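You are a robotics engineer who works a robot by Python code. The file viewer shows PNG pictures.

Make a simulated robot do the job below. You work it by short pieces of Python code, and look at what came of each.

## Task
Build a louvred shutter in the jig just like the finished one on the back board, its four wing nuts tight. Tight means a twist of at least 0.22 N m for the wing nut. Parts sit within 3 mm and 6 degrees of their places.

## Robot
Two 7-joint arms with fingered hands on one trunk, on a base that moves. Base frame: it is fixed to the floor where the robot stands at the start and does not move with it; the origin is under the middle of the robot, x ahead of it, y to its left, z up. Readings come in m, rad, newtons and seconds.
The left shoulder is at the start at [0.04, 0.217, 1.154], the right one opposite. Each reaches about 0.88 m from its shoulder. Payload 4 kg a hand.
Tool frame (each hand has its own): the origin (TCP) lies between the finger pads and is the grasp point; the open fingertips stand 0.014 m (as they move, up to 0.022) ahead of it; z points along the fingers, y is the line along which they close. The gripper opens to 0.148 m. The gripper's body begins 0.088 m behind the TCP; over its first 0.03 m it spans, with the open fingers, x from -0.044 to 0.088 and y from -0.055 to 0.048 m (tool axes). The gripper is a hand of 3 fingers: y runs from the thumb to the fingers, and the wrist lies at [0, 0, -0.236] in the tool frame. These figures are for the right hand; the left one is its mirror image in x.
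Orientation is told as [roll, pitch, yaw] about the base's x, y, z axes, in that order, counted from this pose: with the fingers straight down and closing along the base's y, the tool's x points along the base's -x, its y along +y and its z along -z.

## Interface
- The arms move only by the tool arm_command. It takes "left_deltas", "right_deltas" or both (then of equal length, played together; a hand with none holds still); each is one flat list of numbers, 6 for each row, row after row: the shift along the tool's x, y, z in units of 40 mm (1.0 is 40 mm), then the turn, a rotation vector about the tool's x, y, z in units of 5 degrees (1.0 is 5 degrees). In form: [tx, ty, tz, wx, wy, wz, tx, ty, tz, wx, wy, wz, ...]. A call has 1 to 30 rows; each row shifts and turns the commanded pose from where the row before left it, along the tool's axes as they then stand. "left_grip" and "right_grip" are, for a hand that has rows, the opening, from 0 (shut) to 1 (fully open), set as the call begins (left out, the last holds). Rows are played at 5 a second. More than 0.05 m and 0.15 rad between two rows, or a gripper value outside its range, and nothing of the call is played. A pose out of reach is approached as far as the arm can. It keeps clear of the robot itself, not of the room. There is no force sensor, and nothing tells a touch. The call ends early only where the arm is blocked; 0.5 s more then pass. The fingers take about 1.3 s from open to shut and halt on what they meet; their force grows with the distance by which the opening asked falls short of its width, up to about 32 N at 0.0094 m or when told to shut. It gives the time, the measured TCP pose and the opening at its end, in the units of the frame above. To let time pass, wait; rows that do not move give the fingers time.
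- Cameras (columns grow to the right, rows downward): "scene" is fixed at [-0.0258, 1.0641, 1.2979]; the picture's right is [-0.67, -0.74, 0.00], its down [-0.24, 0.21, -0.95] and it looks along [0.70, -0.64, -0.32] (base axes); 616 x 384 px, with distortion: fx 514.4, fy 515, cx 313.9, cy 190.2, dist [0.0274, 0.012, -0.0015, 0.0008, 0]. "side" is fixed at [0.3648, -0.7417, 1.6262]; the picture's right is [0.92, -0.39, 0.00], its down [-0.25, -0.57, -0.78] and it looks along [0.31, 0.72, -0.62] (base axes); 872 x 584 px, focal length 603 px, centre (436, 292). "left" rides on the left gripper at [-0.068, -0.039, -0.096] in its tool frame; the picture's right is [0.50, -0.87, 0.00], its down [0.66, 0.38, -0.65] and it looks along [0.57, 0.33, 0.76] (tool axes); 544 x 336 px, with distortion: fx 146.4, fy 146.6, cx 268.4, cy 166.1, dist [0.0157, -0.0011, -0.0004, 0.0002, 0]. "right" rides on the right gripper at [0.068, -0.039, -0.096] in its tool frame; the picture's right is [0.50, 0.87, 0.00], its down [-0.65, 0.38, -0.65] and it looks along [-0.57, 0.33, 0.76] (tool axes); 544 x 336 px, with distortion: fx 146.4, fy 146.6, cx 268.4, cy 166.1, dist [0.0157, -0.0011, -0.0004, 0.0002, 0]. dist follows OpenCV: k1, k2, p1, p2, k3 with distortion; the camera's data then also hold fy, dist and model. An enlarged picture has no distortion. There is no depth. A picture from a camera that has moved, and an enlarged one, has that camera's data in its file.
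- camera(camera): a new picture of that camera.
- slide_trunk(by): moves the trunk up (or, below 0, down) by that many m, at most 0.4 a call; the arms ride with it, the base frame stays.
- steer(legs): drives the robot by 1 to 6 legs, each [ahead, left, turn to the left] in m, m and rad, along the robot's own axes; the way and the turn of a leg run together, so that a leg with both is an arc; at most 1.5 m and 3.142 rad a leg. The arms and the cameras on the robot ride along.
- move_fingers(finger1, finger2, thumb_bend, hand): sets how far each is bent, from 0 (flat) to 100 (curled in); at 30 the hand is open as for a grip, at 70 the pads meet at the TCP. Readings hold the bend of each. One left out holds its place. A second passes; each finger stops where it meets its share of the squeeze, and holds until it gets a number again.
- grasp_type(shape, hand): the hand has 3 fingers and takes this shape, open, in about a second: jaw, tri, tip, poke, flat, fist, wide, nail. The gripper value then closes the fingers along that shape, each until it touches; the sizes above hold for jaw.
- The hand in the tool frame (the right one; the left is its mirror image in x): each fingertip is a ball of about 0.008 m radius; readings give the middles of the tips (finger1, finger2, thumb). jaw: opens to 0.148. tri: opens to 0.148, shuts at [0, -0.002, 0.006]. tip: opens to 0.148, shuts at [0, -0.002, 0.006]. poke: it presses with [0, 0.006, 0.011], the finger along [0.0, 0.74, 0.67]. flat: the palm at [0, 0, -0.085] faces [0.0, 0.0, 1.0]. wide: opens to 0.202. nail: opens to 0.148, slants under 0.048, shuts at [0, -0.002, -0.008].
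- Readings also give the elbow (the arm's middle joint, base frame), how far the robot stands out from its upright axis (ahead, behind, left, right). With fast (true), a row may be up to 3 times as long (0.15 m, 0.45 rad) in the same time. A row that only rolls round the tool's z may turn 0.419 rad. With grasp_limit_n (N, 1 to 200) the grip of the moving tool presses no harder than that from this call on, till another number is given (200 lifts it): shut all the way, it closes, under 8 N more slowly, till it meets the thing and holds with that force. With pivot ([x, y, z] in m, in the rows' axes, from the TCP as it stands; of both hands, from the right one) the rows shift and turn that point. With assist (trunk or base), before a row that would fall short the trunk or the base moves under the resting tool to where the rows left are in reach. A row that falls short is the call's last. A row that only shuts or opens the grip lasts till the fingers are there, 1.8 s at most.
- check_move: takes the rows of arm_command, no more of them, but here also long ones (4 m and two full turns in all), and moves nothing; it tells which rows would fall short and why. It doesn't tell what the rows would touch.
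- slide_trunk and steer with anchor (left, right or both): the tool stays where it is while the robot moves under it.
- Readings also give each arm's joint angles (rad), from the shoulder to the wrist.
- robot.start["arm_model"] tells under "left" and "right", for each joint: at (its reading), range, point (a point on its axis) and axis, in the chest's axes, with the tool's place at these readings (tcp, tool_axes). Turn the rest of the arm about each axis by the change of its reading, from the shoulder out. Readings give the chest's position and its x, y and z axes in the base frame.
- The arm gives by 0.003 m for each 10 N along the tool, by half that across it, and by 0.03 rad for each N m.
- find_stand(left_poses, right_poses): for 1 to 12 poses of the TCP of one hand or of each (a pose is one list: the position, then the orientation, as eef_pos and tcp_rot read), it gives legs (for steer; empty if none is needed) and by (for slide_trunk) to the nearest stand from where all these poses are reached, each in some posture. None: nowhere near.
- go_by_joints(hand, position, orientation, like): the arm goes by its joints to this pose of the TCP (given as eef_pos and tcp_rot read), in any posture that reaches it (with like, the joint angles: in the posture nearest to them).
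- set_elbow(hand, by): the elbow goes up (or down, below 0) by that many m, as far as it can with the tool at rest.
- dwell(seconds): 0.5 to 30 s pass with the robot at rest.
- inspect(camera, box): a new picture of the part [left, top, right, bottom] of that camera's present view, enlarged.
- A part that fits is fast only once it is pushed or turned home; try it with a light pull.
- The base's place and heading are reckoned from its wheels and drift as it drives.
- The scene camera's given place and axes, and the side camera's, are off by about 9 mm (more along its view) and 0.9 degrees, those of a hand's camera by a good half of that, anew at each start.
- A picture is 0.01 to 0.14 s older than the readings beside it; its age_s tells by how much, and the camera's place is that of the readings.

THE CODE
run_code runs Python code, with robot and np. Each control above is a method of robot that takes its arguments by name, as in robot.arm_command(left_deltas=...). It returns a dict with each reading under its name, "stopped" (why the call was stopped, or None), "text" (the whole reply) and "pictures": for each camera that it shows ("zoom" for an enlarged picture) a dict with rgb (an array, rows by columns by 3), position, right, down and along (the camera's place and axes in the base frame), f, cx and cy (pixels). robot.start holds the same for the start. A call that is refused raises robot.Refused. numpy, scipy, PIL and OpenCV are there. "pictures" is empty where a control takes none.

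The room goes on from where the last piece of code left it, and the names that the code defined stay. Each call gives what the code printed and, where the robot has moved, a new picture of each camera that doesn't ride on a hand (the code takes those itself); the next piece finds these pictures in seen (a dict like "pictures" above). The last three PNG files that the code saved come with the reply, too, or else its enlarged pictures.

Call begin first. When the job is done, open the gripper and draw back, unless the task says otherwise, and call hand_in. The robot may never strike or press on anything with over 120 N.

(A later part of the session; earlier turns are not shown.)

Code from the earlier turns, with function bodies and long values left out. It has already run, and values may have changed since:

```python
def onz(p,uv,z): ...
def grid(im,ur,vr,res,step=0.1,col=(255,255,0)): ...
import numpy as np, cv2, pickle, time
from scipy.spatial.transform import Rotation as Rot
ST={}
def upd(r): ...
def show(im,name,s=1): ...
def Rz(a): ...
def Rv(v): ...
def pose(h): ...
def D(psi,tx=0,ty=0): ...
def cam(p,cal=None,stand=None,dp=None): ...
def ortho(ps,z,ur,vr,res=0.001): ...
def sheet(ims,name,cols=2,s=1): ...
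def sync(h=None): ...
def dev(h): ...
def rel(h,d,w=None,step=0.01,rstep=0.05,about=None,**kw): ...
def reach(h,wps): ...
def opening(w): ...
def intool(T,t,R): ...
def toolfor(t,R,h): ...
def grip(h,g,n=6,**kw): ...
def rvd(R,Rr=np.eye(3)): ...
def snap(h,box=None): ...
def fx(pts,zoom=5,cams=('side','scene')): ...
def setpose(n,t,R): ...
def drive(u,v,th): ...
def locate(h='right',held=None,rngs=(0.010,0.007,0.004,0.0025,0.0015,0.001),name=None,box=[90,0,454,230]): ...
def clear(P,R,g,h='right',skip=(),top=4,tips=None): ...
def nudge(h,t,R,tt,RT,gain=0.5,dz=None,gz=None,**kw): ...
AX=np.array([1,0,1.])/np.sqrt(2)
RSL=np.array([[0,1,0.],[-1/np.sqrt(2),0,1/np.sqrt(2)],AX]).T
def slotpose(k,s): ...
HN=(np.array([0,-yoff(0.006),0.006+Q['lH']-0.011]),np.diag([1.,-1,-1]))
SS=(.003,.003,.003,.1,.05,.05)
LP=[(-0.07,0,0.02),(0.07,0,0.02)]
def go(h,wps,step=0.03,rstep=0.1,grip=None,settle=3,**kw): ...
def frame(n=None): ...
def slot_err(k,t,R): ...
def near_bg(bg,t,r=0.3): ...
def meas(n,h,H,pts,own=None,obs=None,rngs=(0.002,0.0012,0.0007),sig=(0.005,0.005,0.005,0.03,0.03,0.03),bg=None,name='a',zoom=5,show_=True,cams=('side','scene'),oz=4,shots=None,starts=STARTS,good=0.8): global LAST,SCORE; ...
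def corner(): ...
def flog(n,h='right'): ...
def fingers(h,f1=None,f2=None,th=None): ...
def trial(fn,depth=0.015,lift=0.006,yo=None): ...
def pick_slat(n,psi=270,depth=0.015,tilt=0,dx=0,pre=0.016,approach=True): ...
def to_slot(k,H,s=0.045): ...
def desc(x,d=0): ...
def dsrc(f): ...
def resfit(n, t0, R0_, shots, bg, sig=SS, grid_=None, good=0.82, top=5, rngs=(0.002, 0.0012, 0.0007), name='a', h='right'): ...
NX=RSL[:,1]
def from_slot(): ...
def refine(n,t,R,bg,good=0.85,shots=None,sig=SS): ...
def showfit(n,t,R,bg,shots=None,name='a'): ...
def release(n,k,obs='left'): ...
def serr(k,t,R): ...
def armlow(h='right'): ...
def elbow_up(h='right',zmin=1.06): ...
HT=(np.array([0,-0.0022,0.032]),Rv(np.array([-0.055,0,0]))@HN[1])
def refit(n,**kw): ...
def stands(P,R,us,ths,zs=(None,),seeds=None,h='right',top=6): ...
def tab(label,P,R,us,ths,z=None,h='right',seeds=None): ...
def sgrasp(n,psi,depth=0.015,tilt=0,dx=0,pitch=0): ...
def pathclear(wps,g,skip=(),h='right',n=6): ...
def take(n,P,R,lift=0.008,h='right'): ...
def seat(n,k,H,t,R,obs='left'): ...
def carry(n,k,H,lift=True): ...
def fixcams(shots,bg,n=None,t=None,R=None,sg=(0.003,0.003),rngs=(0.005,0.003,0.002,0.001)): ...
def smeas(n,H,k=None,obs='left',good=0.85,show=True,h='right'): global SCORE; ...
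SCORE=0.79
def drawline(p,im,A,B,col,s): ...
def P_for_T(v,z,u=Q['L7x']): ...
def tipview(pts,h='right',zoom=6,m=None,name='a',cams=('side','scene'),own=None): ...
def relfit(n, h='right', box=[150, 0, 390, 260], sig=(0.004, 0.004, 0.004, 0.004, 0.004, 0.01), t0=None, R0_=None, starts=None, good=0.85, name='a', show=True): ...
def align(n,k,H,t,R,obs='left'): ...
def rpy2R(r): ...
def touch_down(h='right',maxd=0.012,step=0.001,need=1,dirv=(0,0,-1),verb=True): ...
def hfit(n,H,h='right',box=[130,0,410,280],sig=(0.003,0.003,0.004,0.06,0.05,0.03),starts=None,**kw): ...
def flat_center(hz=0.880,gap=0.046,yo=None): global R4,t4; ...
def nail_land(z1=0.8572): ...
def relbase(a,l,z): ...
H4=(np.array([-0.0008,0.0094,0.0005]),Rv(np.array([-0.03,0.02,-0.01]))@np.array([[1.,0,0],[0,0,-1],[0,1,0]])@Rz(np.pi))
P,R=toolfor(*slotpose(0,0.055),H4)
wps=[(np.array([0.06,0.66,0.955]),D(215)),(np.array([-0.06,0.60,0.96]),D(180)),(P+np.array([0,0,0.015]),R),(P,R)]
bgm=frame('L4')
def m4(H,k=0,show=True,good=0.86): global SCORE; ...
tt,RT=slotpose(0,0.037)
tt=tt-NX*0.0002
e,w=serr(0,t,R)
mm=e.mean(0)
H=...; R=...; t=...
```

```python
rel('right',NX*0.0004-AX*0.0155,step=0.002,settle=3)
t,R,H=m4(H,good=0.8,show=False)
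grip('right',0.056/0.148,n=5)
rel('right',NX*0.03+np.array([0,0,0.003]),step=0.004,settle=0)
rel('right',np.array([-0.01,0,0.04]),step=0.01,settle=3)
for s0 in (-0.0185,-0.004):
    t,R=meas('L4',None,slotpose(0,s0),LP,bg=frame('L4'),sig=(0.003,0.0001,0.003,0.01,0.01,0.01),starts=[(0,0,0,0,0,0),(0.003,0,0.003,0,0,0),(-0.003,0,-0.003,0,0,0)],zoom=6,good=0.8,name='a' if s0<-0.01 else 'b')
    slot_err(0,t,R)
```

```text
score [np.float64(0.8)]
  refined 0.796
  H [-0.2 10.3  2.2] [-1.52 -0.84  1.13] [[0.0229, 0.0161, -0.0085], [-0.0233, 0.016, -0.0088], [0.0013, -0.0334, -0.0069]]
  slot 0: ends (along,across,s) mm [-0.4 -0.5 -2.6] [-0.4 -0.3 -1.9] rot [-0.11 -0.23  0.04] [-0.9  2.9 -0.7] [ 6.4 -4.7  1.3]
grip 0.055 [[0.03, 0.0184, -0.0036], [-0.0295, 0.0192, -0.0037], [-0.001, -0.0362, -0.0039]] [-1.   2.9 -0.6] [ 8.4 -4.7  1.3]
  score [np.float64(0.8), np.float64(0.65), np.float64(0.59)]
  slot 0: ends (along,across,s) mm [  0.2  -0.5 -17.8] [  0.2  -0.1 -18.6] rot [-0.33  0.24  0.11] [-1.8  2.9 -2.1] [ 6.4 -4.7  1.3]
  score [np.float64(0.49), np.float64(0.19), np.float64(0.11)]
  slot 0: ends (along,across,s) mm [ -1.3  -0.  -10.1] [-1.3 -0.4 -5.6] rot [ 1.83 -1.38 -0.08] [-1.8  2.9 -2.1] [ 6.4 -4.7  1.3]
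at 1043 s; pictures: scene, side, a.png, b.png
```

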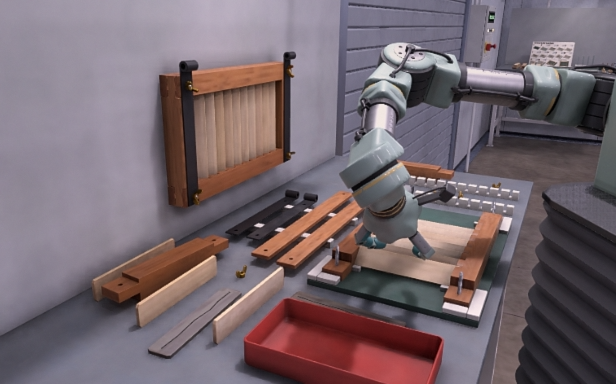

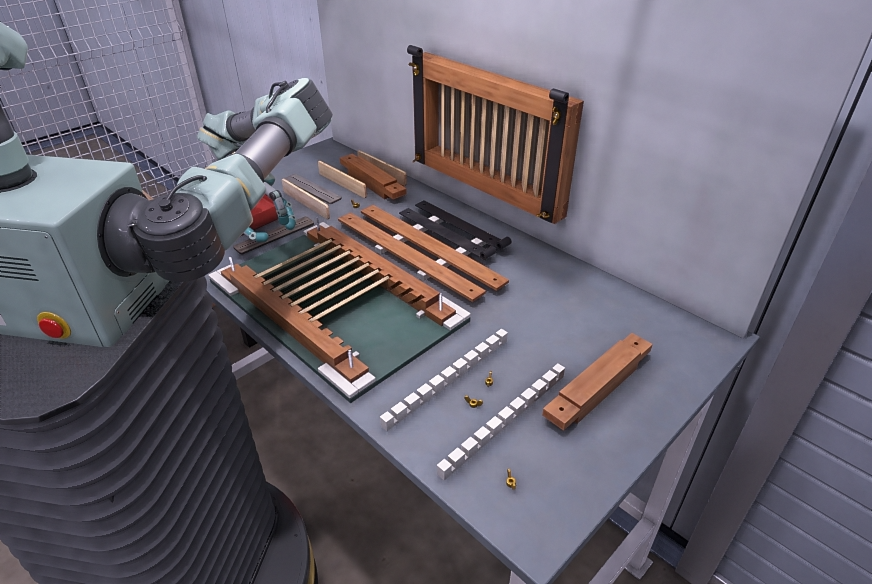

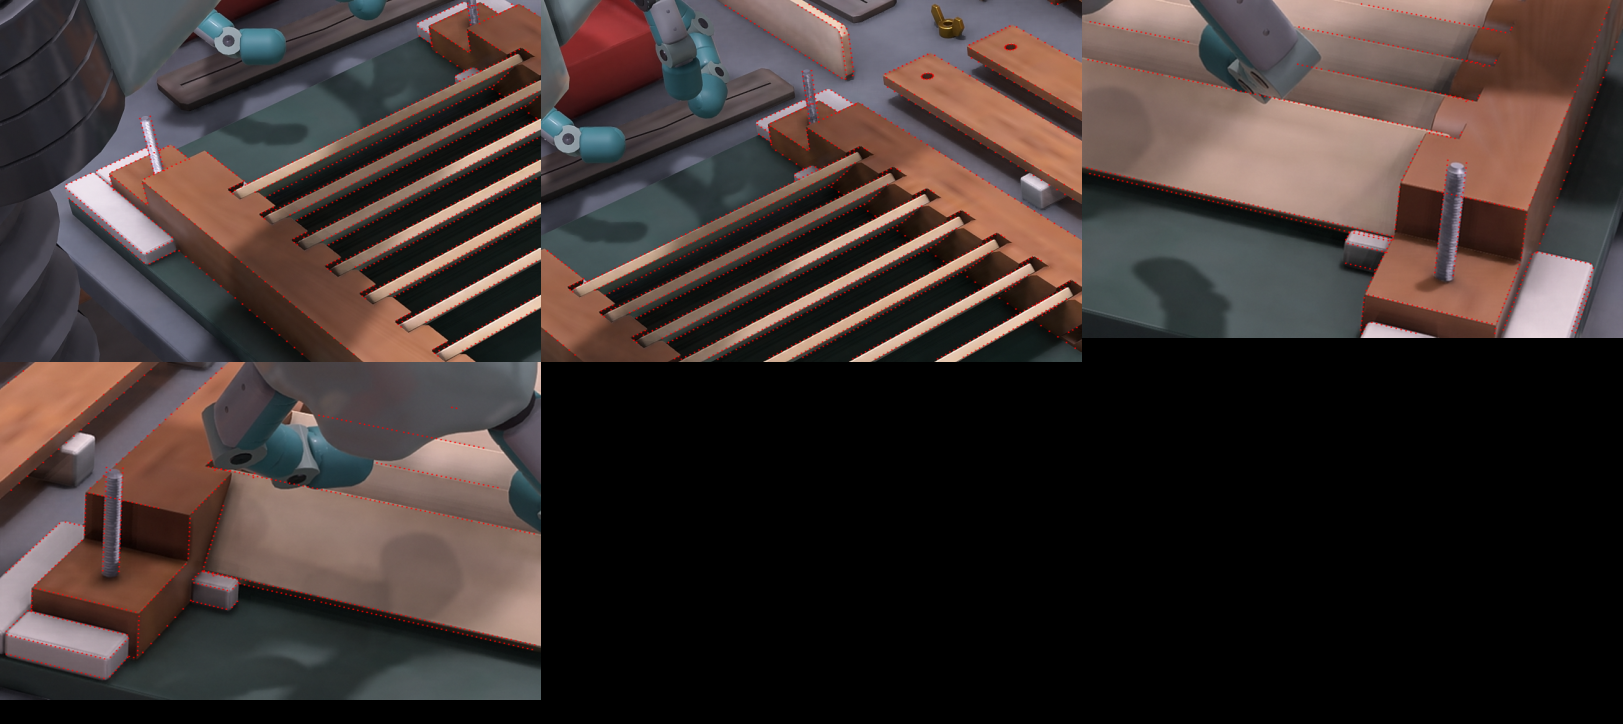

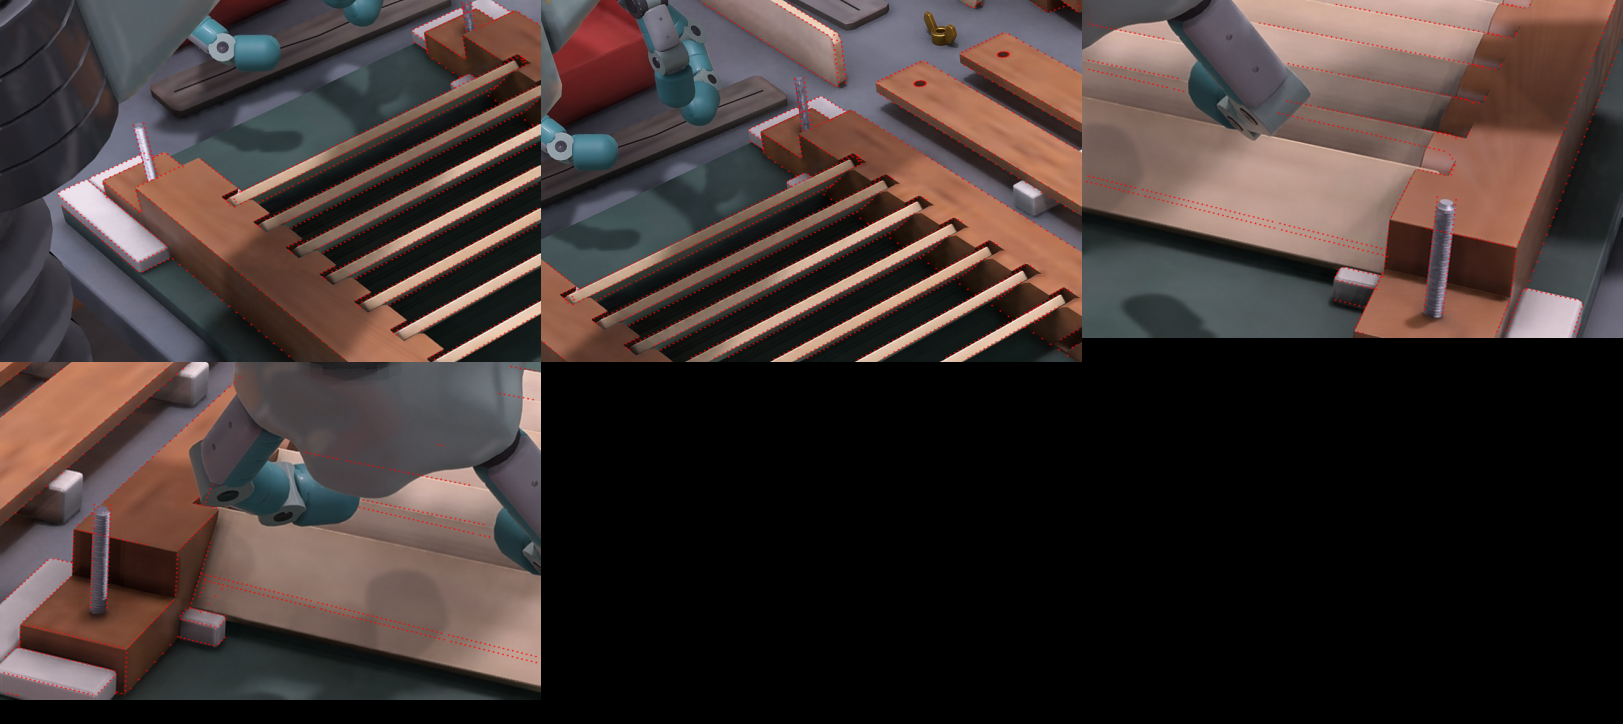

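```python
setpose('L4',*slotpose(0,-0.0185))
go('right',[(np.array([-0.12,0.64,1.0]),D(200)),(np.array([-0.10,0.70,1.0]),D(270))],step=0.02,settle=1)
r=robot.grasp_type(shape='jaw',hand='right'); upd(r); grip('right',opening(0.016),n=8,grasp_limit_n=200)
print(ST['right_joint angles']); sync('right')
for n,tilt in (('L8',-8),('L9',8),('L10',20)):
    P,R=sgrasp(n,270,0.016,tilt); print(clear(P,R,opening(0.016),skip=(n,)))
    tab(n,P,R,[-0.32,-0.22,-0.1],[15,25,35,45,55])
for k in (7,9):
    tab('slot%d'%k,*toolfor(*slotpose(k,-0.0185),HT),[-0.32,-0.22,-0.1],[0,15,25,35,45],seeds=[np.array([1.28,1.04,-1.5,2.2,-2.5,0.9,0.4])])
```

```text
grip 0.0258 [[0.0183, 0.0116, 0.0058], [-0.0184, 0.0094, 0.0064], [-0.0003, -0.0225, 0.0064]] [-0.2  2.6 -1.2] [ 2.  -3.  -0.2]
[1.827, 0.977, -1.7, 1.916, -2.053, 1.957, 0.911]
[('tray', 1.8), ('bench', 12.0), ('L9', 69.7), ('jig', 87.9)]
L8  cols th [15, 25, 35, 45, 55]
  u -0.32 0.61/0.85  0.78/1.13  0.81/1.37  0.86/1.57  0.76/1.75
  u -0.22    --      0.60/0.74  0.79/1.08  0.83/1.35  0.87/1.57
  u -0.1    --         --         --      0.80/0.85  0.83/1.19
[('R2', 5.3), ('bench', 12.5), ('L10', 73.7), ('L8', 85.6)]
L9  cols th [15, 25, 35, 45, 55]
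  u -0.32    --      0.39/0.42  0.78/0.92  0.77/1.20  0.68/1.42
  u -0.22    --         --      0.21/0.25  0.78/0.90  0.76/1.21
  u -0.1    --         --         --         --      0.62/0.66
[('R2', -13.3), ('wall', 6.1), ('bench', 9.6), ('model', 40.4)]
L10  cols th [15, 25, 35, 45, 55]
  u -0.32    --         --         --      0.64/0.68  0.71/1.03
  u -0.22    --         --         --         --      0.72/0.76
  u -0.1    --         --         --         --         --    
slot7  cols th [0, 15, 25, 35, 45]
  u -0.32 0.76/1.32  0.58/1.41  0.48/1.43  0.41/1.41  0.19/1.35
  u -0.22 0.86/1.65  0.77/1.75  0.70/1.78  0.45/1.79  0.22/1.77
  u -0.1 0.62/1.90  0.50/2.02  0.44/2.08  0.40/2.12  0.38/2.13
slot9  cols th [0, 15, 25, 35, 45]
  u -0.32 0.46/1.02  0.33/1.11  0.22/1.11  0.22/1.07  0.05/0.97
  u -0.22 0.91/1.46  0.71/1.54  0.59/1.57  0.41/1.56  0.19/1.52
  u -0.1 0.73/1.78  0.62/1.89  0.58/1.94  0.51/1.96  0.51/1.95
at 1053 s; pictures: scene, side
```

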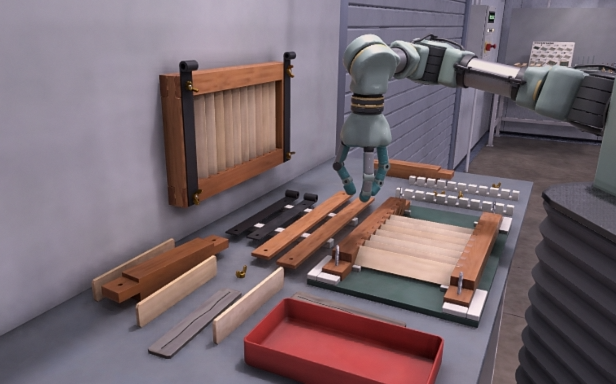

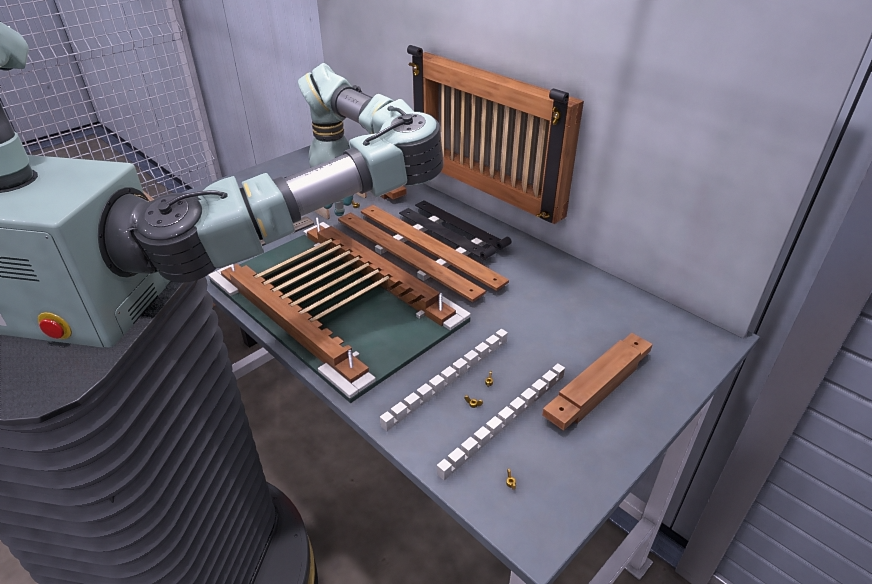

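```python
p=snap('side'); 
for uv,z in [((210,180),0),((165,170),0),((140,190),0),((100,150),0)]: print(uv,onz(p,np.array(uv,float),z))
print(cam(snap('scene')))
pl=snap('left'); show(pl['rgb'],'a',2.5); print(pose('left'))
```

```text
(210, 180) [-2.2936  1.3405  0.    ]
(165, 170) [-2.5973  1.2148  0.    ]
(140, 190) [-2.4634  1.0057  0.    ]
(100, 150) [-3.1493  1.0507  0.    ]
(array([-0.9875,  0.3822,  1.3026]), array([[ 0.4368, -0.2724,  0.8573],
       [-0.8993, -0.1533,  0.4095],
       [ 0.0198, -0.9499, -0.312 ]]))
(array([-0.5828,  0.2059,  1.0295]), array([[ 0.1155,  0.9933,  0.0036],
       [ 0.9933, -0.1155, -0.0034],
       [-0.003 ,  0.004 , -1.    ]]))
at 1053 s; pictures: a.png
```

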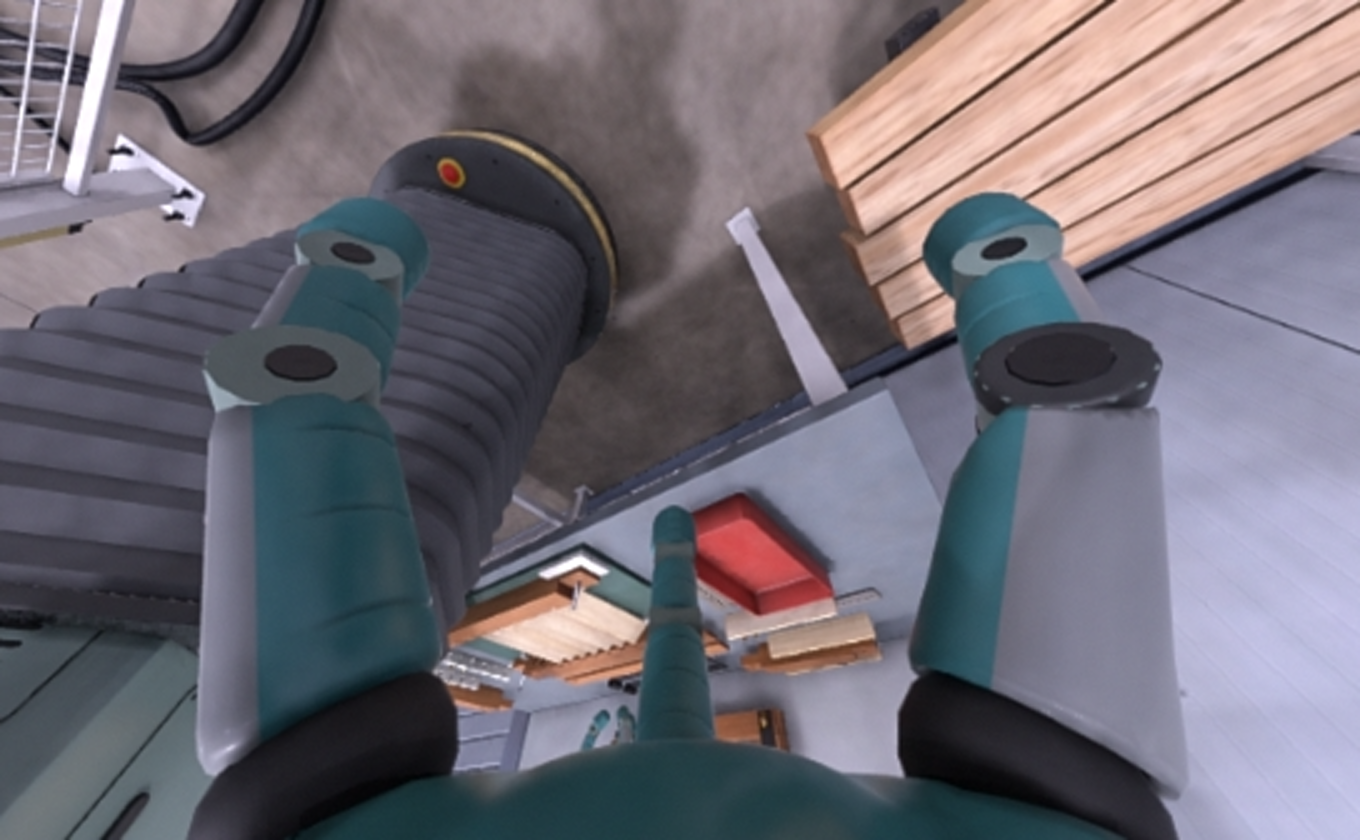

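```python
drive(-0.24,0.163,42)
print(pose('right')[0])
go('right',[(np.array([-0.20,0.72,1.0]),D(280))],settle=3)
_=locate('right',name='b')
P,R=sgrasp('L8',270,0.016,-8)
wps=[(P+np.array([0,0,0.09]),R),(P+np.array([0,0,0.04]),R)]
print(pathclear(wps,opening(0.016)))
go('right',wps,settle=4)
refit('L8')
ps=LAST[0]+[p for s in fx([np.array([-0.38,0.76,0.89])],zoom=5) for p in s]
ur,vr=(-0.52,-0.22),(0.70,0.85)
sheet([grid(ortho(LAST[0],0.8935,ur,vr,0.0003),ur,vr,0.0003,0.02),grid(ortho(ps[-1:],0.8935,ur,vr,0.0003),ur,vr,0.0003,0.02),ps[-1]['rgb']],'a',cols=1)
```

```text
base [-0.243  0.165 41.804] None []
[-0.327   0.705   0.9993]
locate n 1653 med 0.21 shift [ 2.52  1.02 -0.04] base [-0.2403  0.1658 41.7684]
[('tray', 14.4), ('L8', 18.2), ('bench', 52.0), ('SAbolt', 60.0)]
  score [np.float64(0.87)]
L8 [-0.3662  0.7875  0.8493] [ 0.23  0.13 -0.65]
at 1061 s; pictures: scene, side, b.png, a.png
```

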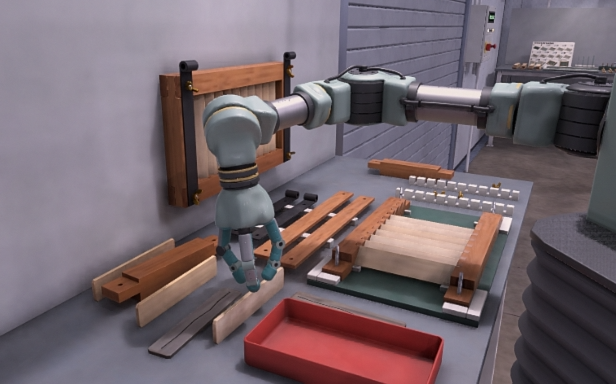

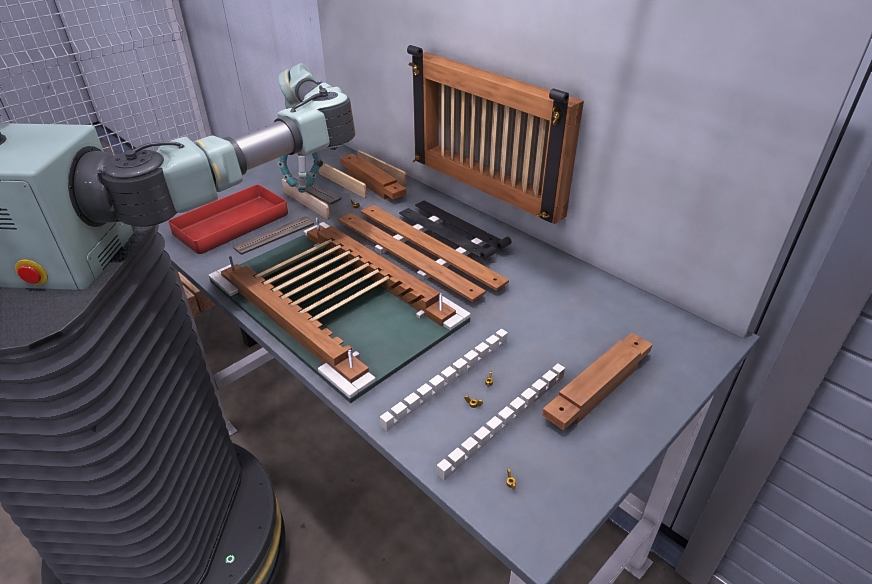

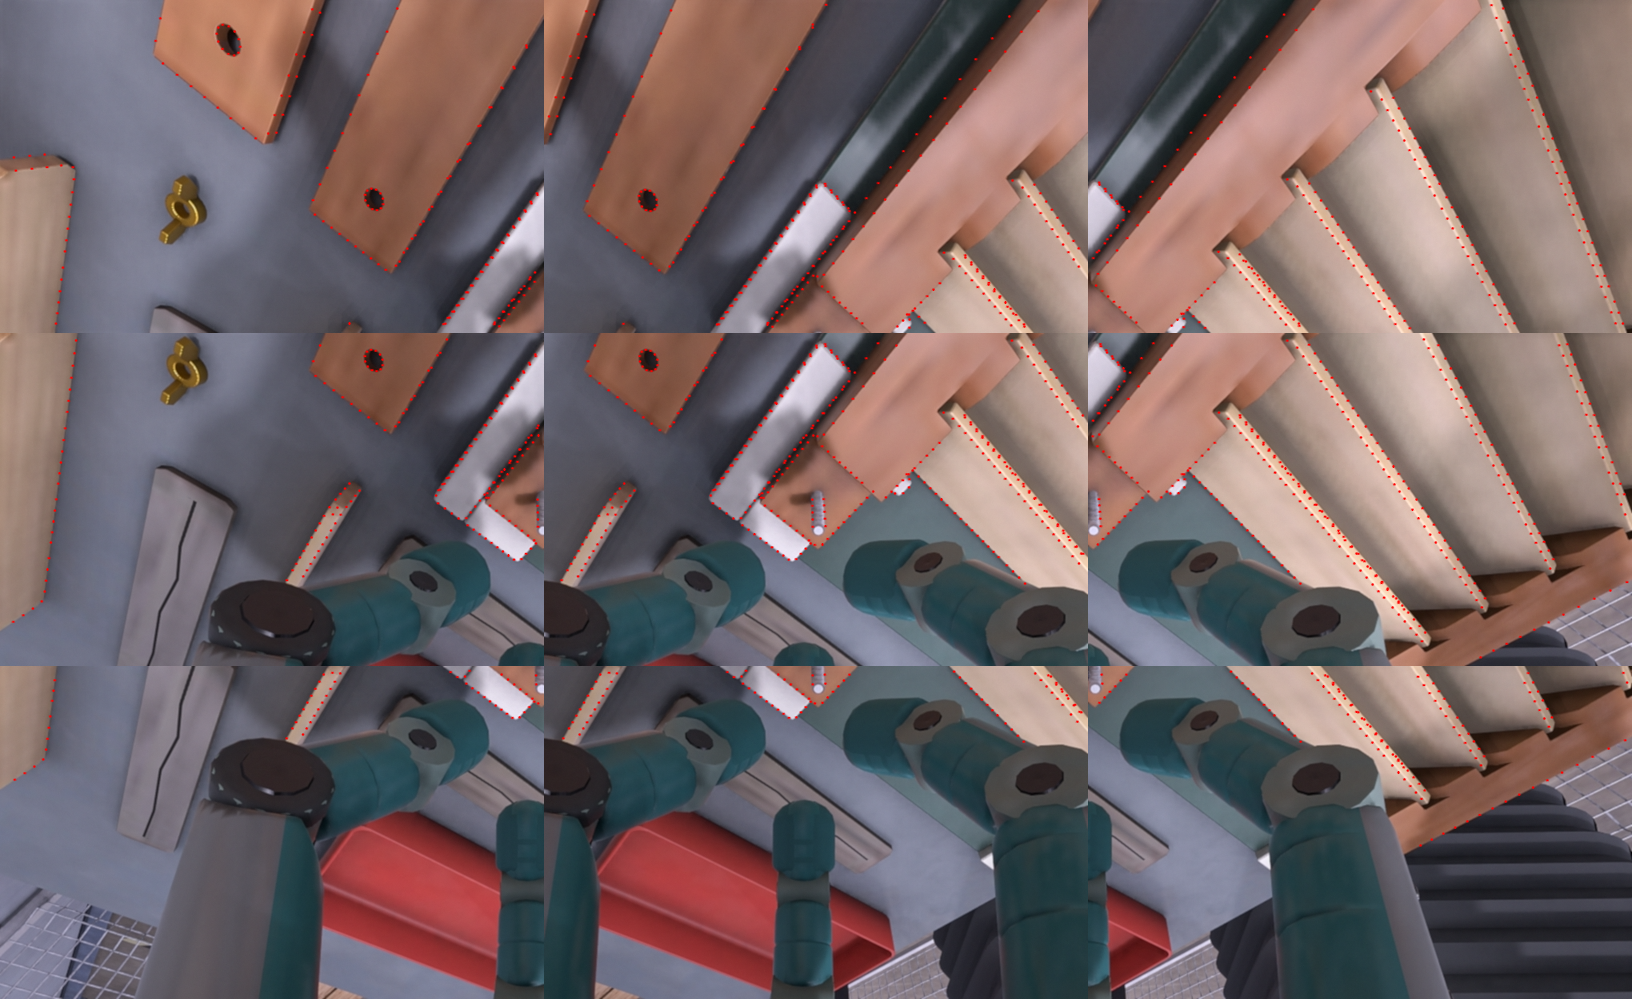

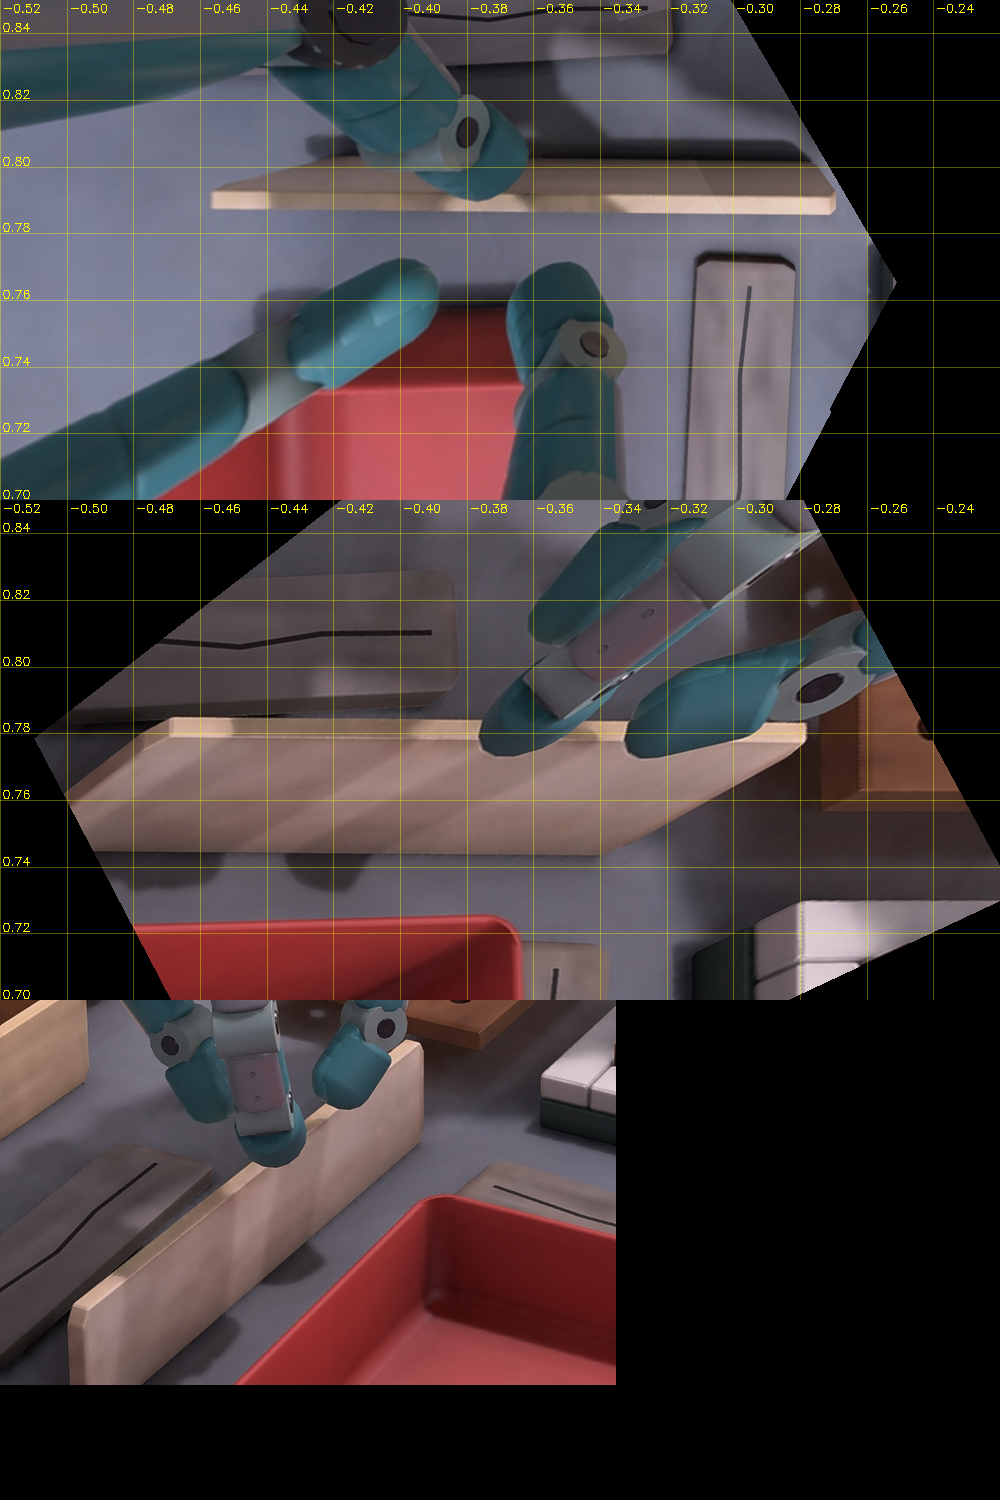

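```python
P,R=sgrasp('L8',270,0.016,-2)
go('right',[(P+np.array([0,0,0.035]),R)],settle=3)
t,R,H=take('L8',P,R); print(t)
```

```text
fixto [ 1.4  0.  -0.6] [-6.9 -0.9  5.4]
fixto [1.4 0.2 0.3] [ 3.1  4.  -3.6]
grip 0.0135 [[0.0068, 0.0047, 0.0032], [-0.0058, 0.0052, 0.0027], [0.0001, -0.0131, 0.0042]] [-1.4 -1.  -0.3] [ 2.7 -3.   1.8]
  score [np.float64(0.75), np.float64(0.69), np.float64(0.61), np.float64(0.6), np.float64(0.57)]
  in hand [-0.6 -2.4 28.9] [-4.02 -0.63  0.47] [[0.0068, 0.0047, 0.0032], [-0.0058, 0.0052, 0.0027], [0.0001, -0.0131, 0.0042]]
[-0.3654  0.786   0.8579]
at 1070 s; pictures: scene, side, a.png
```

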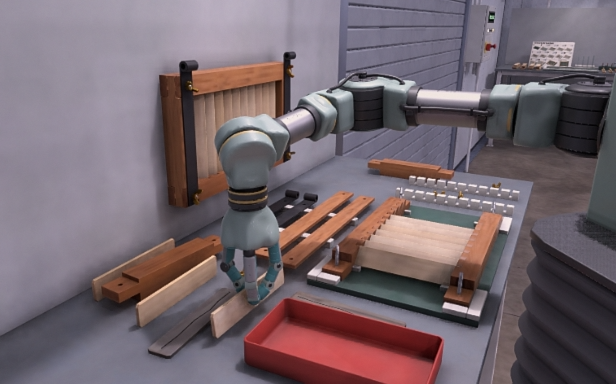

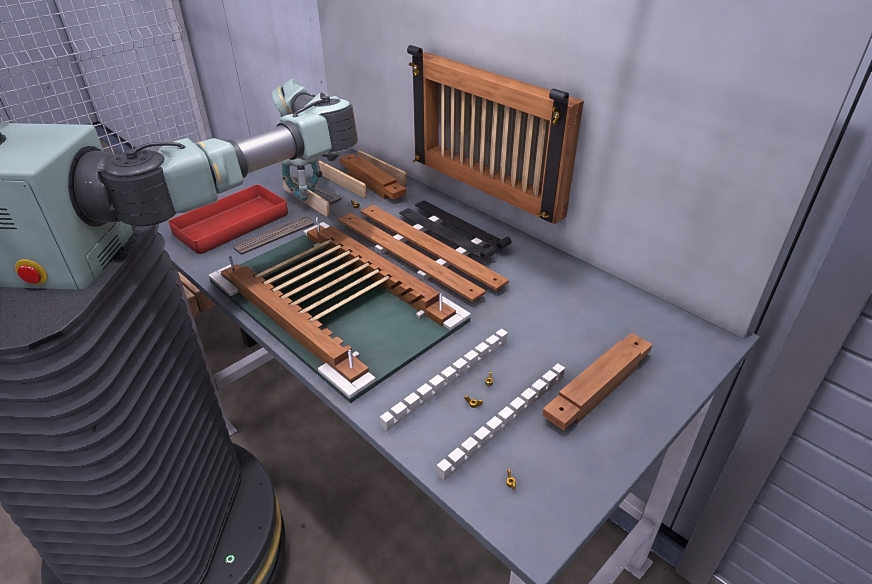

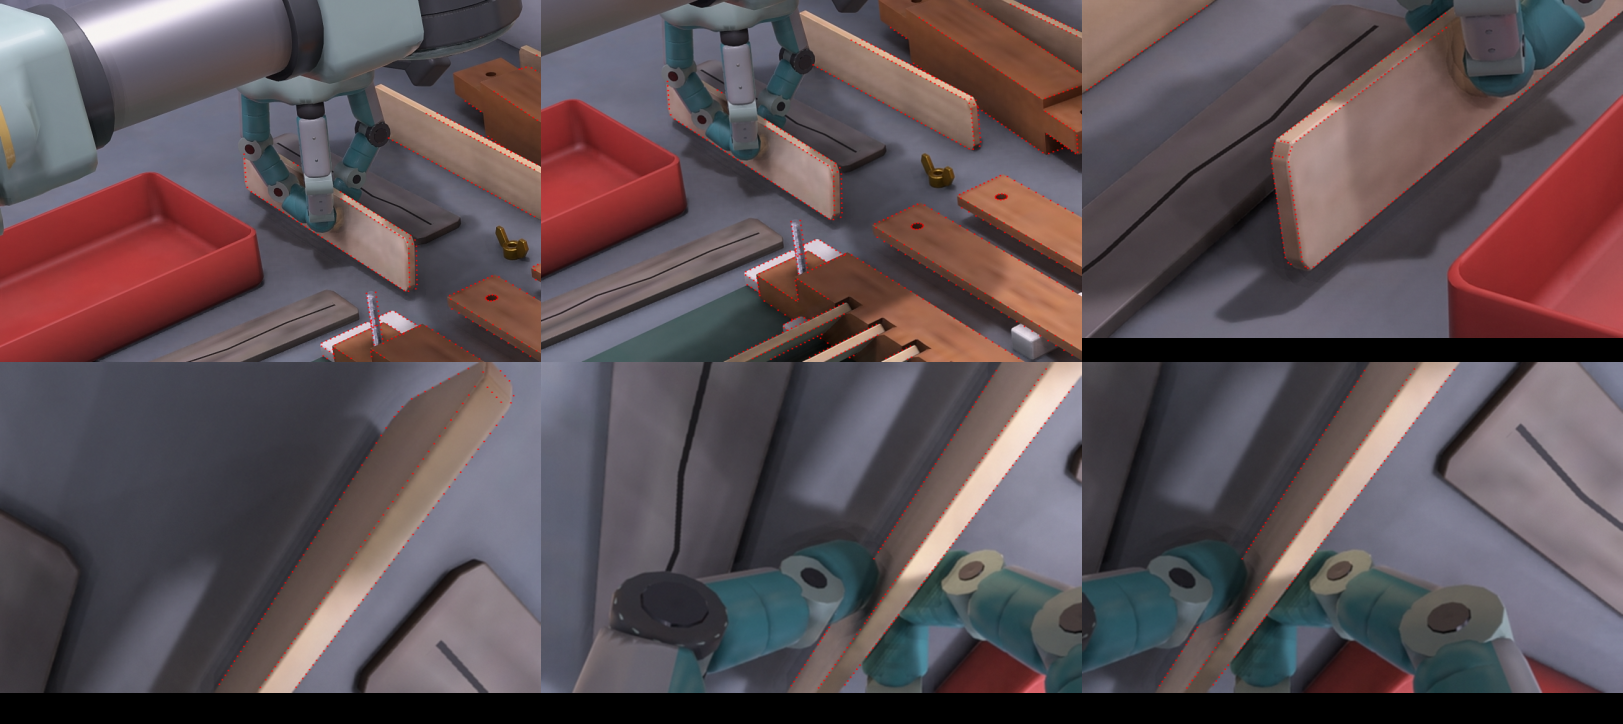

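```python
def carry2(n,k,H,mid=True):
    w=Rot.from_matrix(H[1]@HN[1].T).as_rotvec(); w[0]=-0.055
    Hc=(np.array([H[0][0],-0.0022,np.clip(H[0][2],0.029,0.038)]),Rv(w*np.array([1,0.6,0.5]))@HN[1])
    P,R=toolfor(*slotpose(k,0.054),Hc)
    wps=[(np.array([-0.15,0.72,0.99]),D(300))] if mid else []
    wps+=[(np.array([P[0]-0.02,0.63,0.99]),D(350,0,15)),(P+np.array([0.015,0,0.025]),R),(P,R)]
    print(reach('right',wps+[toolfor(*slotpose(k,-0.021),Hc)]))
    go('right',wps,step=0.018,rstep=0.07,settle=4)
    elbow_up()
    print(ST['right_joint angles'],ST['right_elbow'],ST['right_fingertips'])
    return smeas(n,Hc,k,obs=None,good=0.82)
rel('right',np.array([0,0,0.05]),step=0.008,settle=0)
rel('right',np.array([0.02,0,0.05]),step=0.015,settle=0)
t,R,H=carry2('L8',7,H)
if SCORE>0.77: t,R,H=align('L8',7,H,t,R,obs=None)
```

```text
(True, 'every row is in reach')
[1.95, 2.463, -1.696, 1.574, -1.785, 2.192, -2.36] [0.3837, -0.1022, 1.0673] [[0.01, 0.0068, 0.0065], [-0.01, 0.0057, 0.005], [0.0004, -0.0144, 0.0053]]
  score [np.float64(0.88)]
  in hand [-0.1 -3.3 31.2] [-0.83  0.33  0.66] [[0.01, 0.0068, 0.0065], [-0.01, 0.0057, 0.005], [0.0004, -0.0144, 0.0053]]
  slot 7: ends (along,across,s) mm [-1.6 -0.  52.8] [-1.6 -2.  54.5] rot [ 2.31 -0.54 -0.59] [ 0.9 -2.3 -0.7] [-3.5  4.6  1.6]
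  score [np.float64(0.89)]
  in hand [-0.4 -3.4 30.4] [-1.03  0.54  0.59] [[0.01, 0.0068, 0.0065], [-0.01, 0.0057, 0.005], [0.0004, -0.0144, 0.0053]]
  slot 7: ends (along,across,s) mm [ 0.5  1.1 40.2] [ 0.5  1.4 41.9] rot [-0.16 -0.5   0.09] [-0.2 -1.6 -1.1] [-0.1  2.8 -3.3]
  score [np.float64(0.84)]
  in hand [-0.1 -3.2 31.3] [-0.84  0.42  0.65] [[0.01, 0.0068, 0.0065], [-0.01, 0.0057, 0.005], [0.0004, -0.0144, 0.0053]]
  slot 7: ends (along,across,s) mm [ 0.9  0.7 37.3] [ 0.9 -0.1 36.5] rot [ 0.48  0.24 -0.25] [-0.7 -1.3 -0.6] [-7.   2.7  0.1]
  score [np.float64(0.9)]
  in hand [-0.2 -3.7 30.7] [-0.11  0.5   0.56] [[0.01, 0.0068, 0.0065], [-0.01, 0.0057, 0.005], [0.0004, -0.0144, 0.0053]]
  slot 7: ends (along,across,s) mm [-1.5  0.6 24.6] [-1.5  0.1 24.4] rot [ 1.33  0.07 -0.14] [ 1.1 -1.6 -0.8] [-5.   2.7  0.1]
at 1088 s; pictures: scene, side, a.png
```

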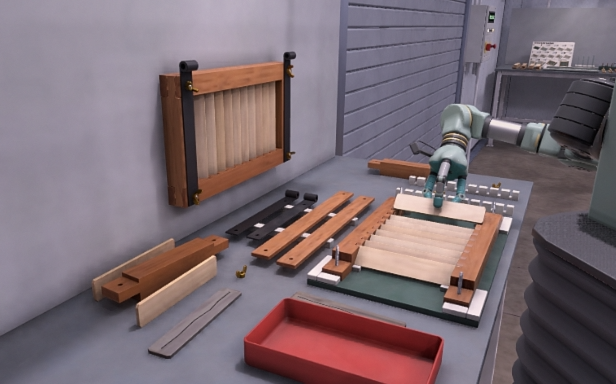

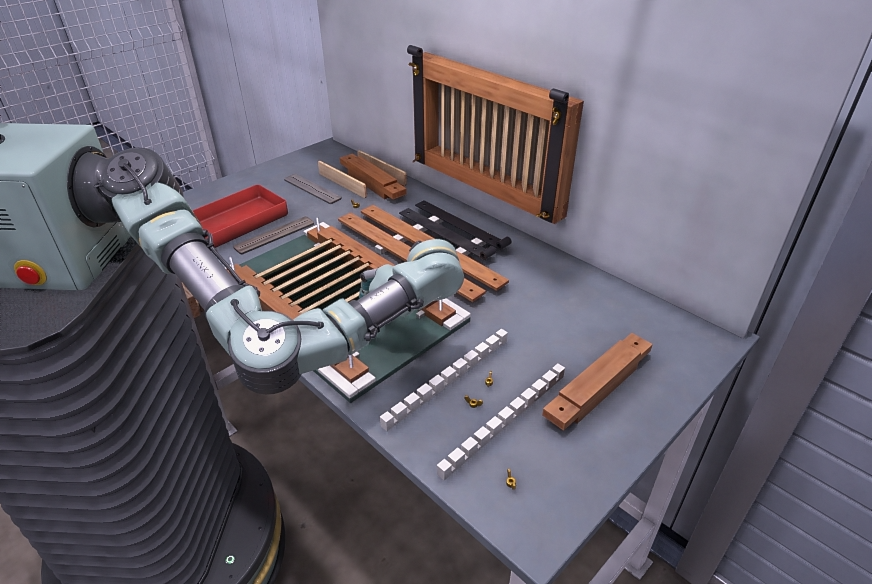

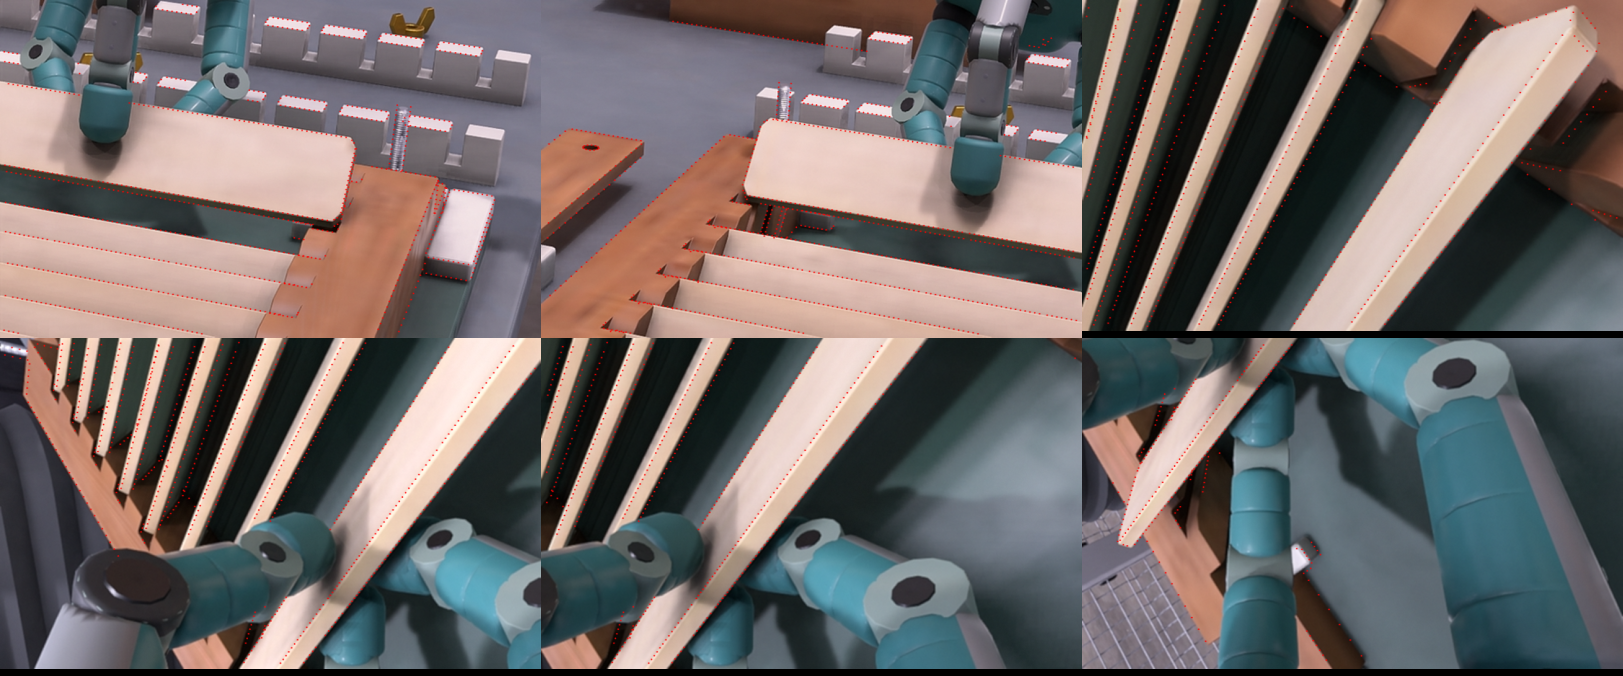

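```python
rel('right',np.array([0,0.0008,0])-NX*0.0002,step=0.002,settle=3)
t,R,H=smeas('L8',H,7,None,show=False,good=0.82)
def seat(n,k,H,t,R,obs='left'):
    e,w=serr(k,t,R); m=e.mean(0)
    assert np.abs(e[:,1]).max()<0.0016 and abs(m[0])<0.0014 and SCORE>0.74,(e,SCORE)
    rel('right',-RSL@np.array([m[0],m[1],0])*0.5-AX*0.001,step=0.003,settle=0)
    rel('right',-AX*(m[2]-0.001-0.010),step=0.003,settle=3)
    t,R,H=smeas(n,H,k,obs,show=False,good=0.8)
    e,w=serr(k,t,R); m=e.mean(0)
    if not(abs(m[2]-0.010)<0.003 and abs(e[0,2]-e[1,2])<0.004 and np.abs(e[:,1]).max()<0.0015):
        showfit(n,t,R,frame(n)); raise Exception('did not enter cleanly')
    rel('right',-RSL@np.array([0,m[1],0])*0.6-AX*(m[2]+0.015),step=0.004,settle=0)
    rel('right',-AX*0.004,step=0.002,settle=3)
    return H
H=seat('L8',7,H,t,R,obs=None); print(dev('right'),ST['right_joint angles'],ST['right_elbow'])
release('L8',7,obs=None)
```

```text
score [np.float64(0.9)]
  in hand [-0.4 -3.8 30.3] [-0.27  0.57  0.48] [[0.01, 0.0068, 0.0065], [-0.01, 0.0057, 0.005], [0.0004, -0.0144, 0.0053]]
  slot 7: ends (along,across,s) mm [-1.   0.4 24.5] [-1.   0.6 23.8] rot [0.87 0.24 0.06] [-1.1 -1.  -0.1] [-7.   2.7  0.1]
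  score [np.float64(0.76)]
  in hand [ 0.2 -4.9 30.3] [3.24 0.77 0.56] [[0.01, 0.0068, 0.0065], [-0.0099, 0.0071, 0.0049], [0.0004, -0.0144, 0.0053]]
    right bg score 0.69 -> 0.81 [ 2.2 -1.8  1.3  0.7 -3.8 -2.3]
  refined 0.892
  in hand [ 0.3 -4.8 30.8] [3.34 0.73 0.57]
  slot 7: ends (along,across,s) mm [ 0.4  0.7 11.7] [ 0.4  0.2 11.8] rot [ 4.5  -0.04 -0.13] [-0.8 -1.5 -0.6] [-7.   2.7  0.1]
(array([-0.3, -2.3,  1.3]), array([-5. ,  2.7,  0.1])) [2.093, 2.505, -1.833, 1.738, -1.85, 2.063, -2.189] [0.3792, -0.0836, 1.024]
grip 0.0247 [[0.0189, 0.0091, 0.0062], [-0.0172, 0.0102, 0.0063], [0.0007, -0.0196, 0.0062]] [-0.  -2.6  0.1] [-7.   2.7  0.1]
  score [np.float64(0.99)]
  slot 7: ends (along,across,s) mm [ -0.1  -0.2 -18.1] [ -0.1   0.2 -18.3] rot [-0.05  0.07  0.1 ] [-0.6 -0.7 -0.5] [-5.   2.7  0.1]
at 1098 s; pictures: scene, side, a.png
```

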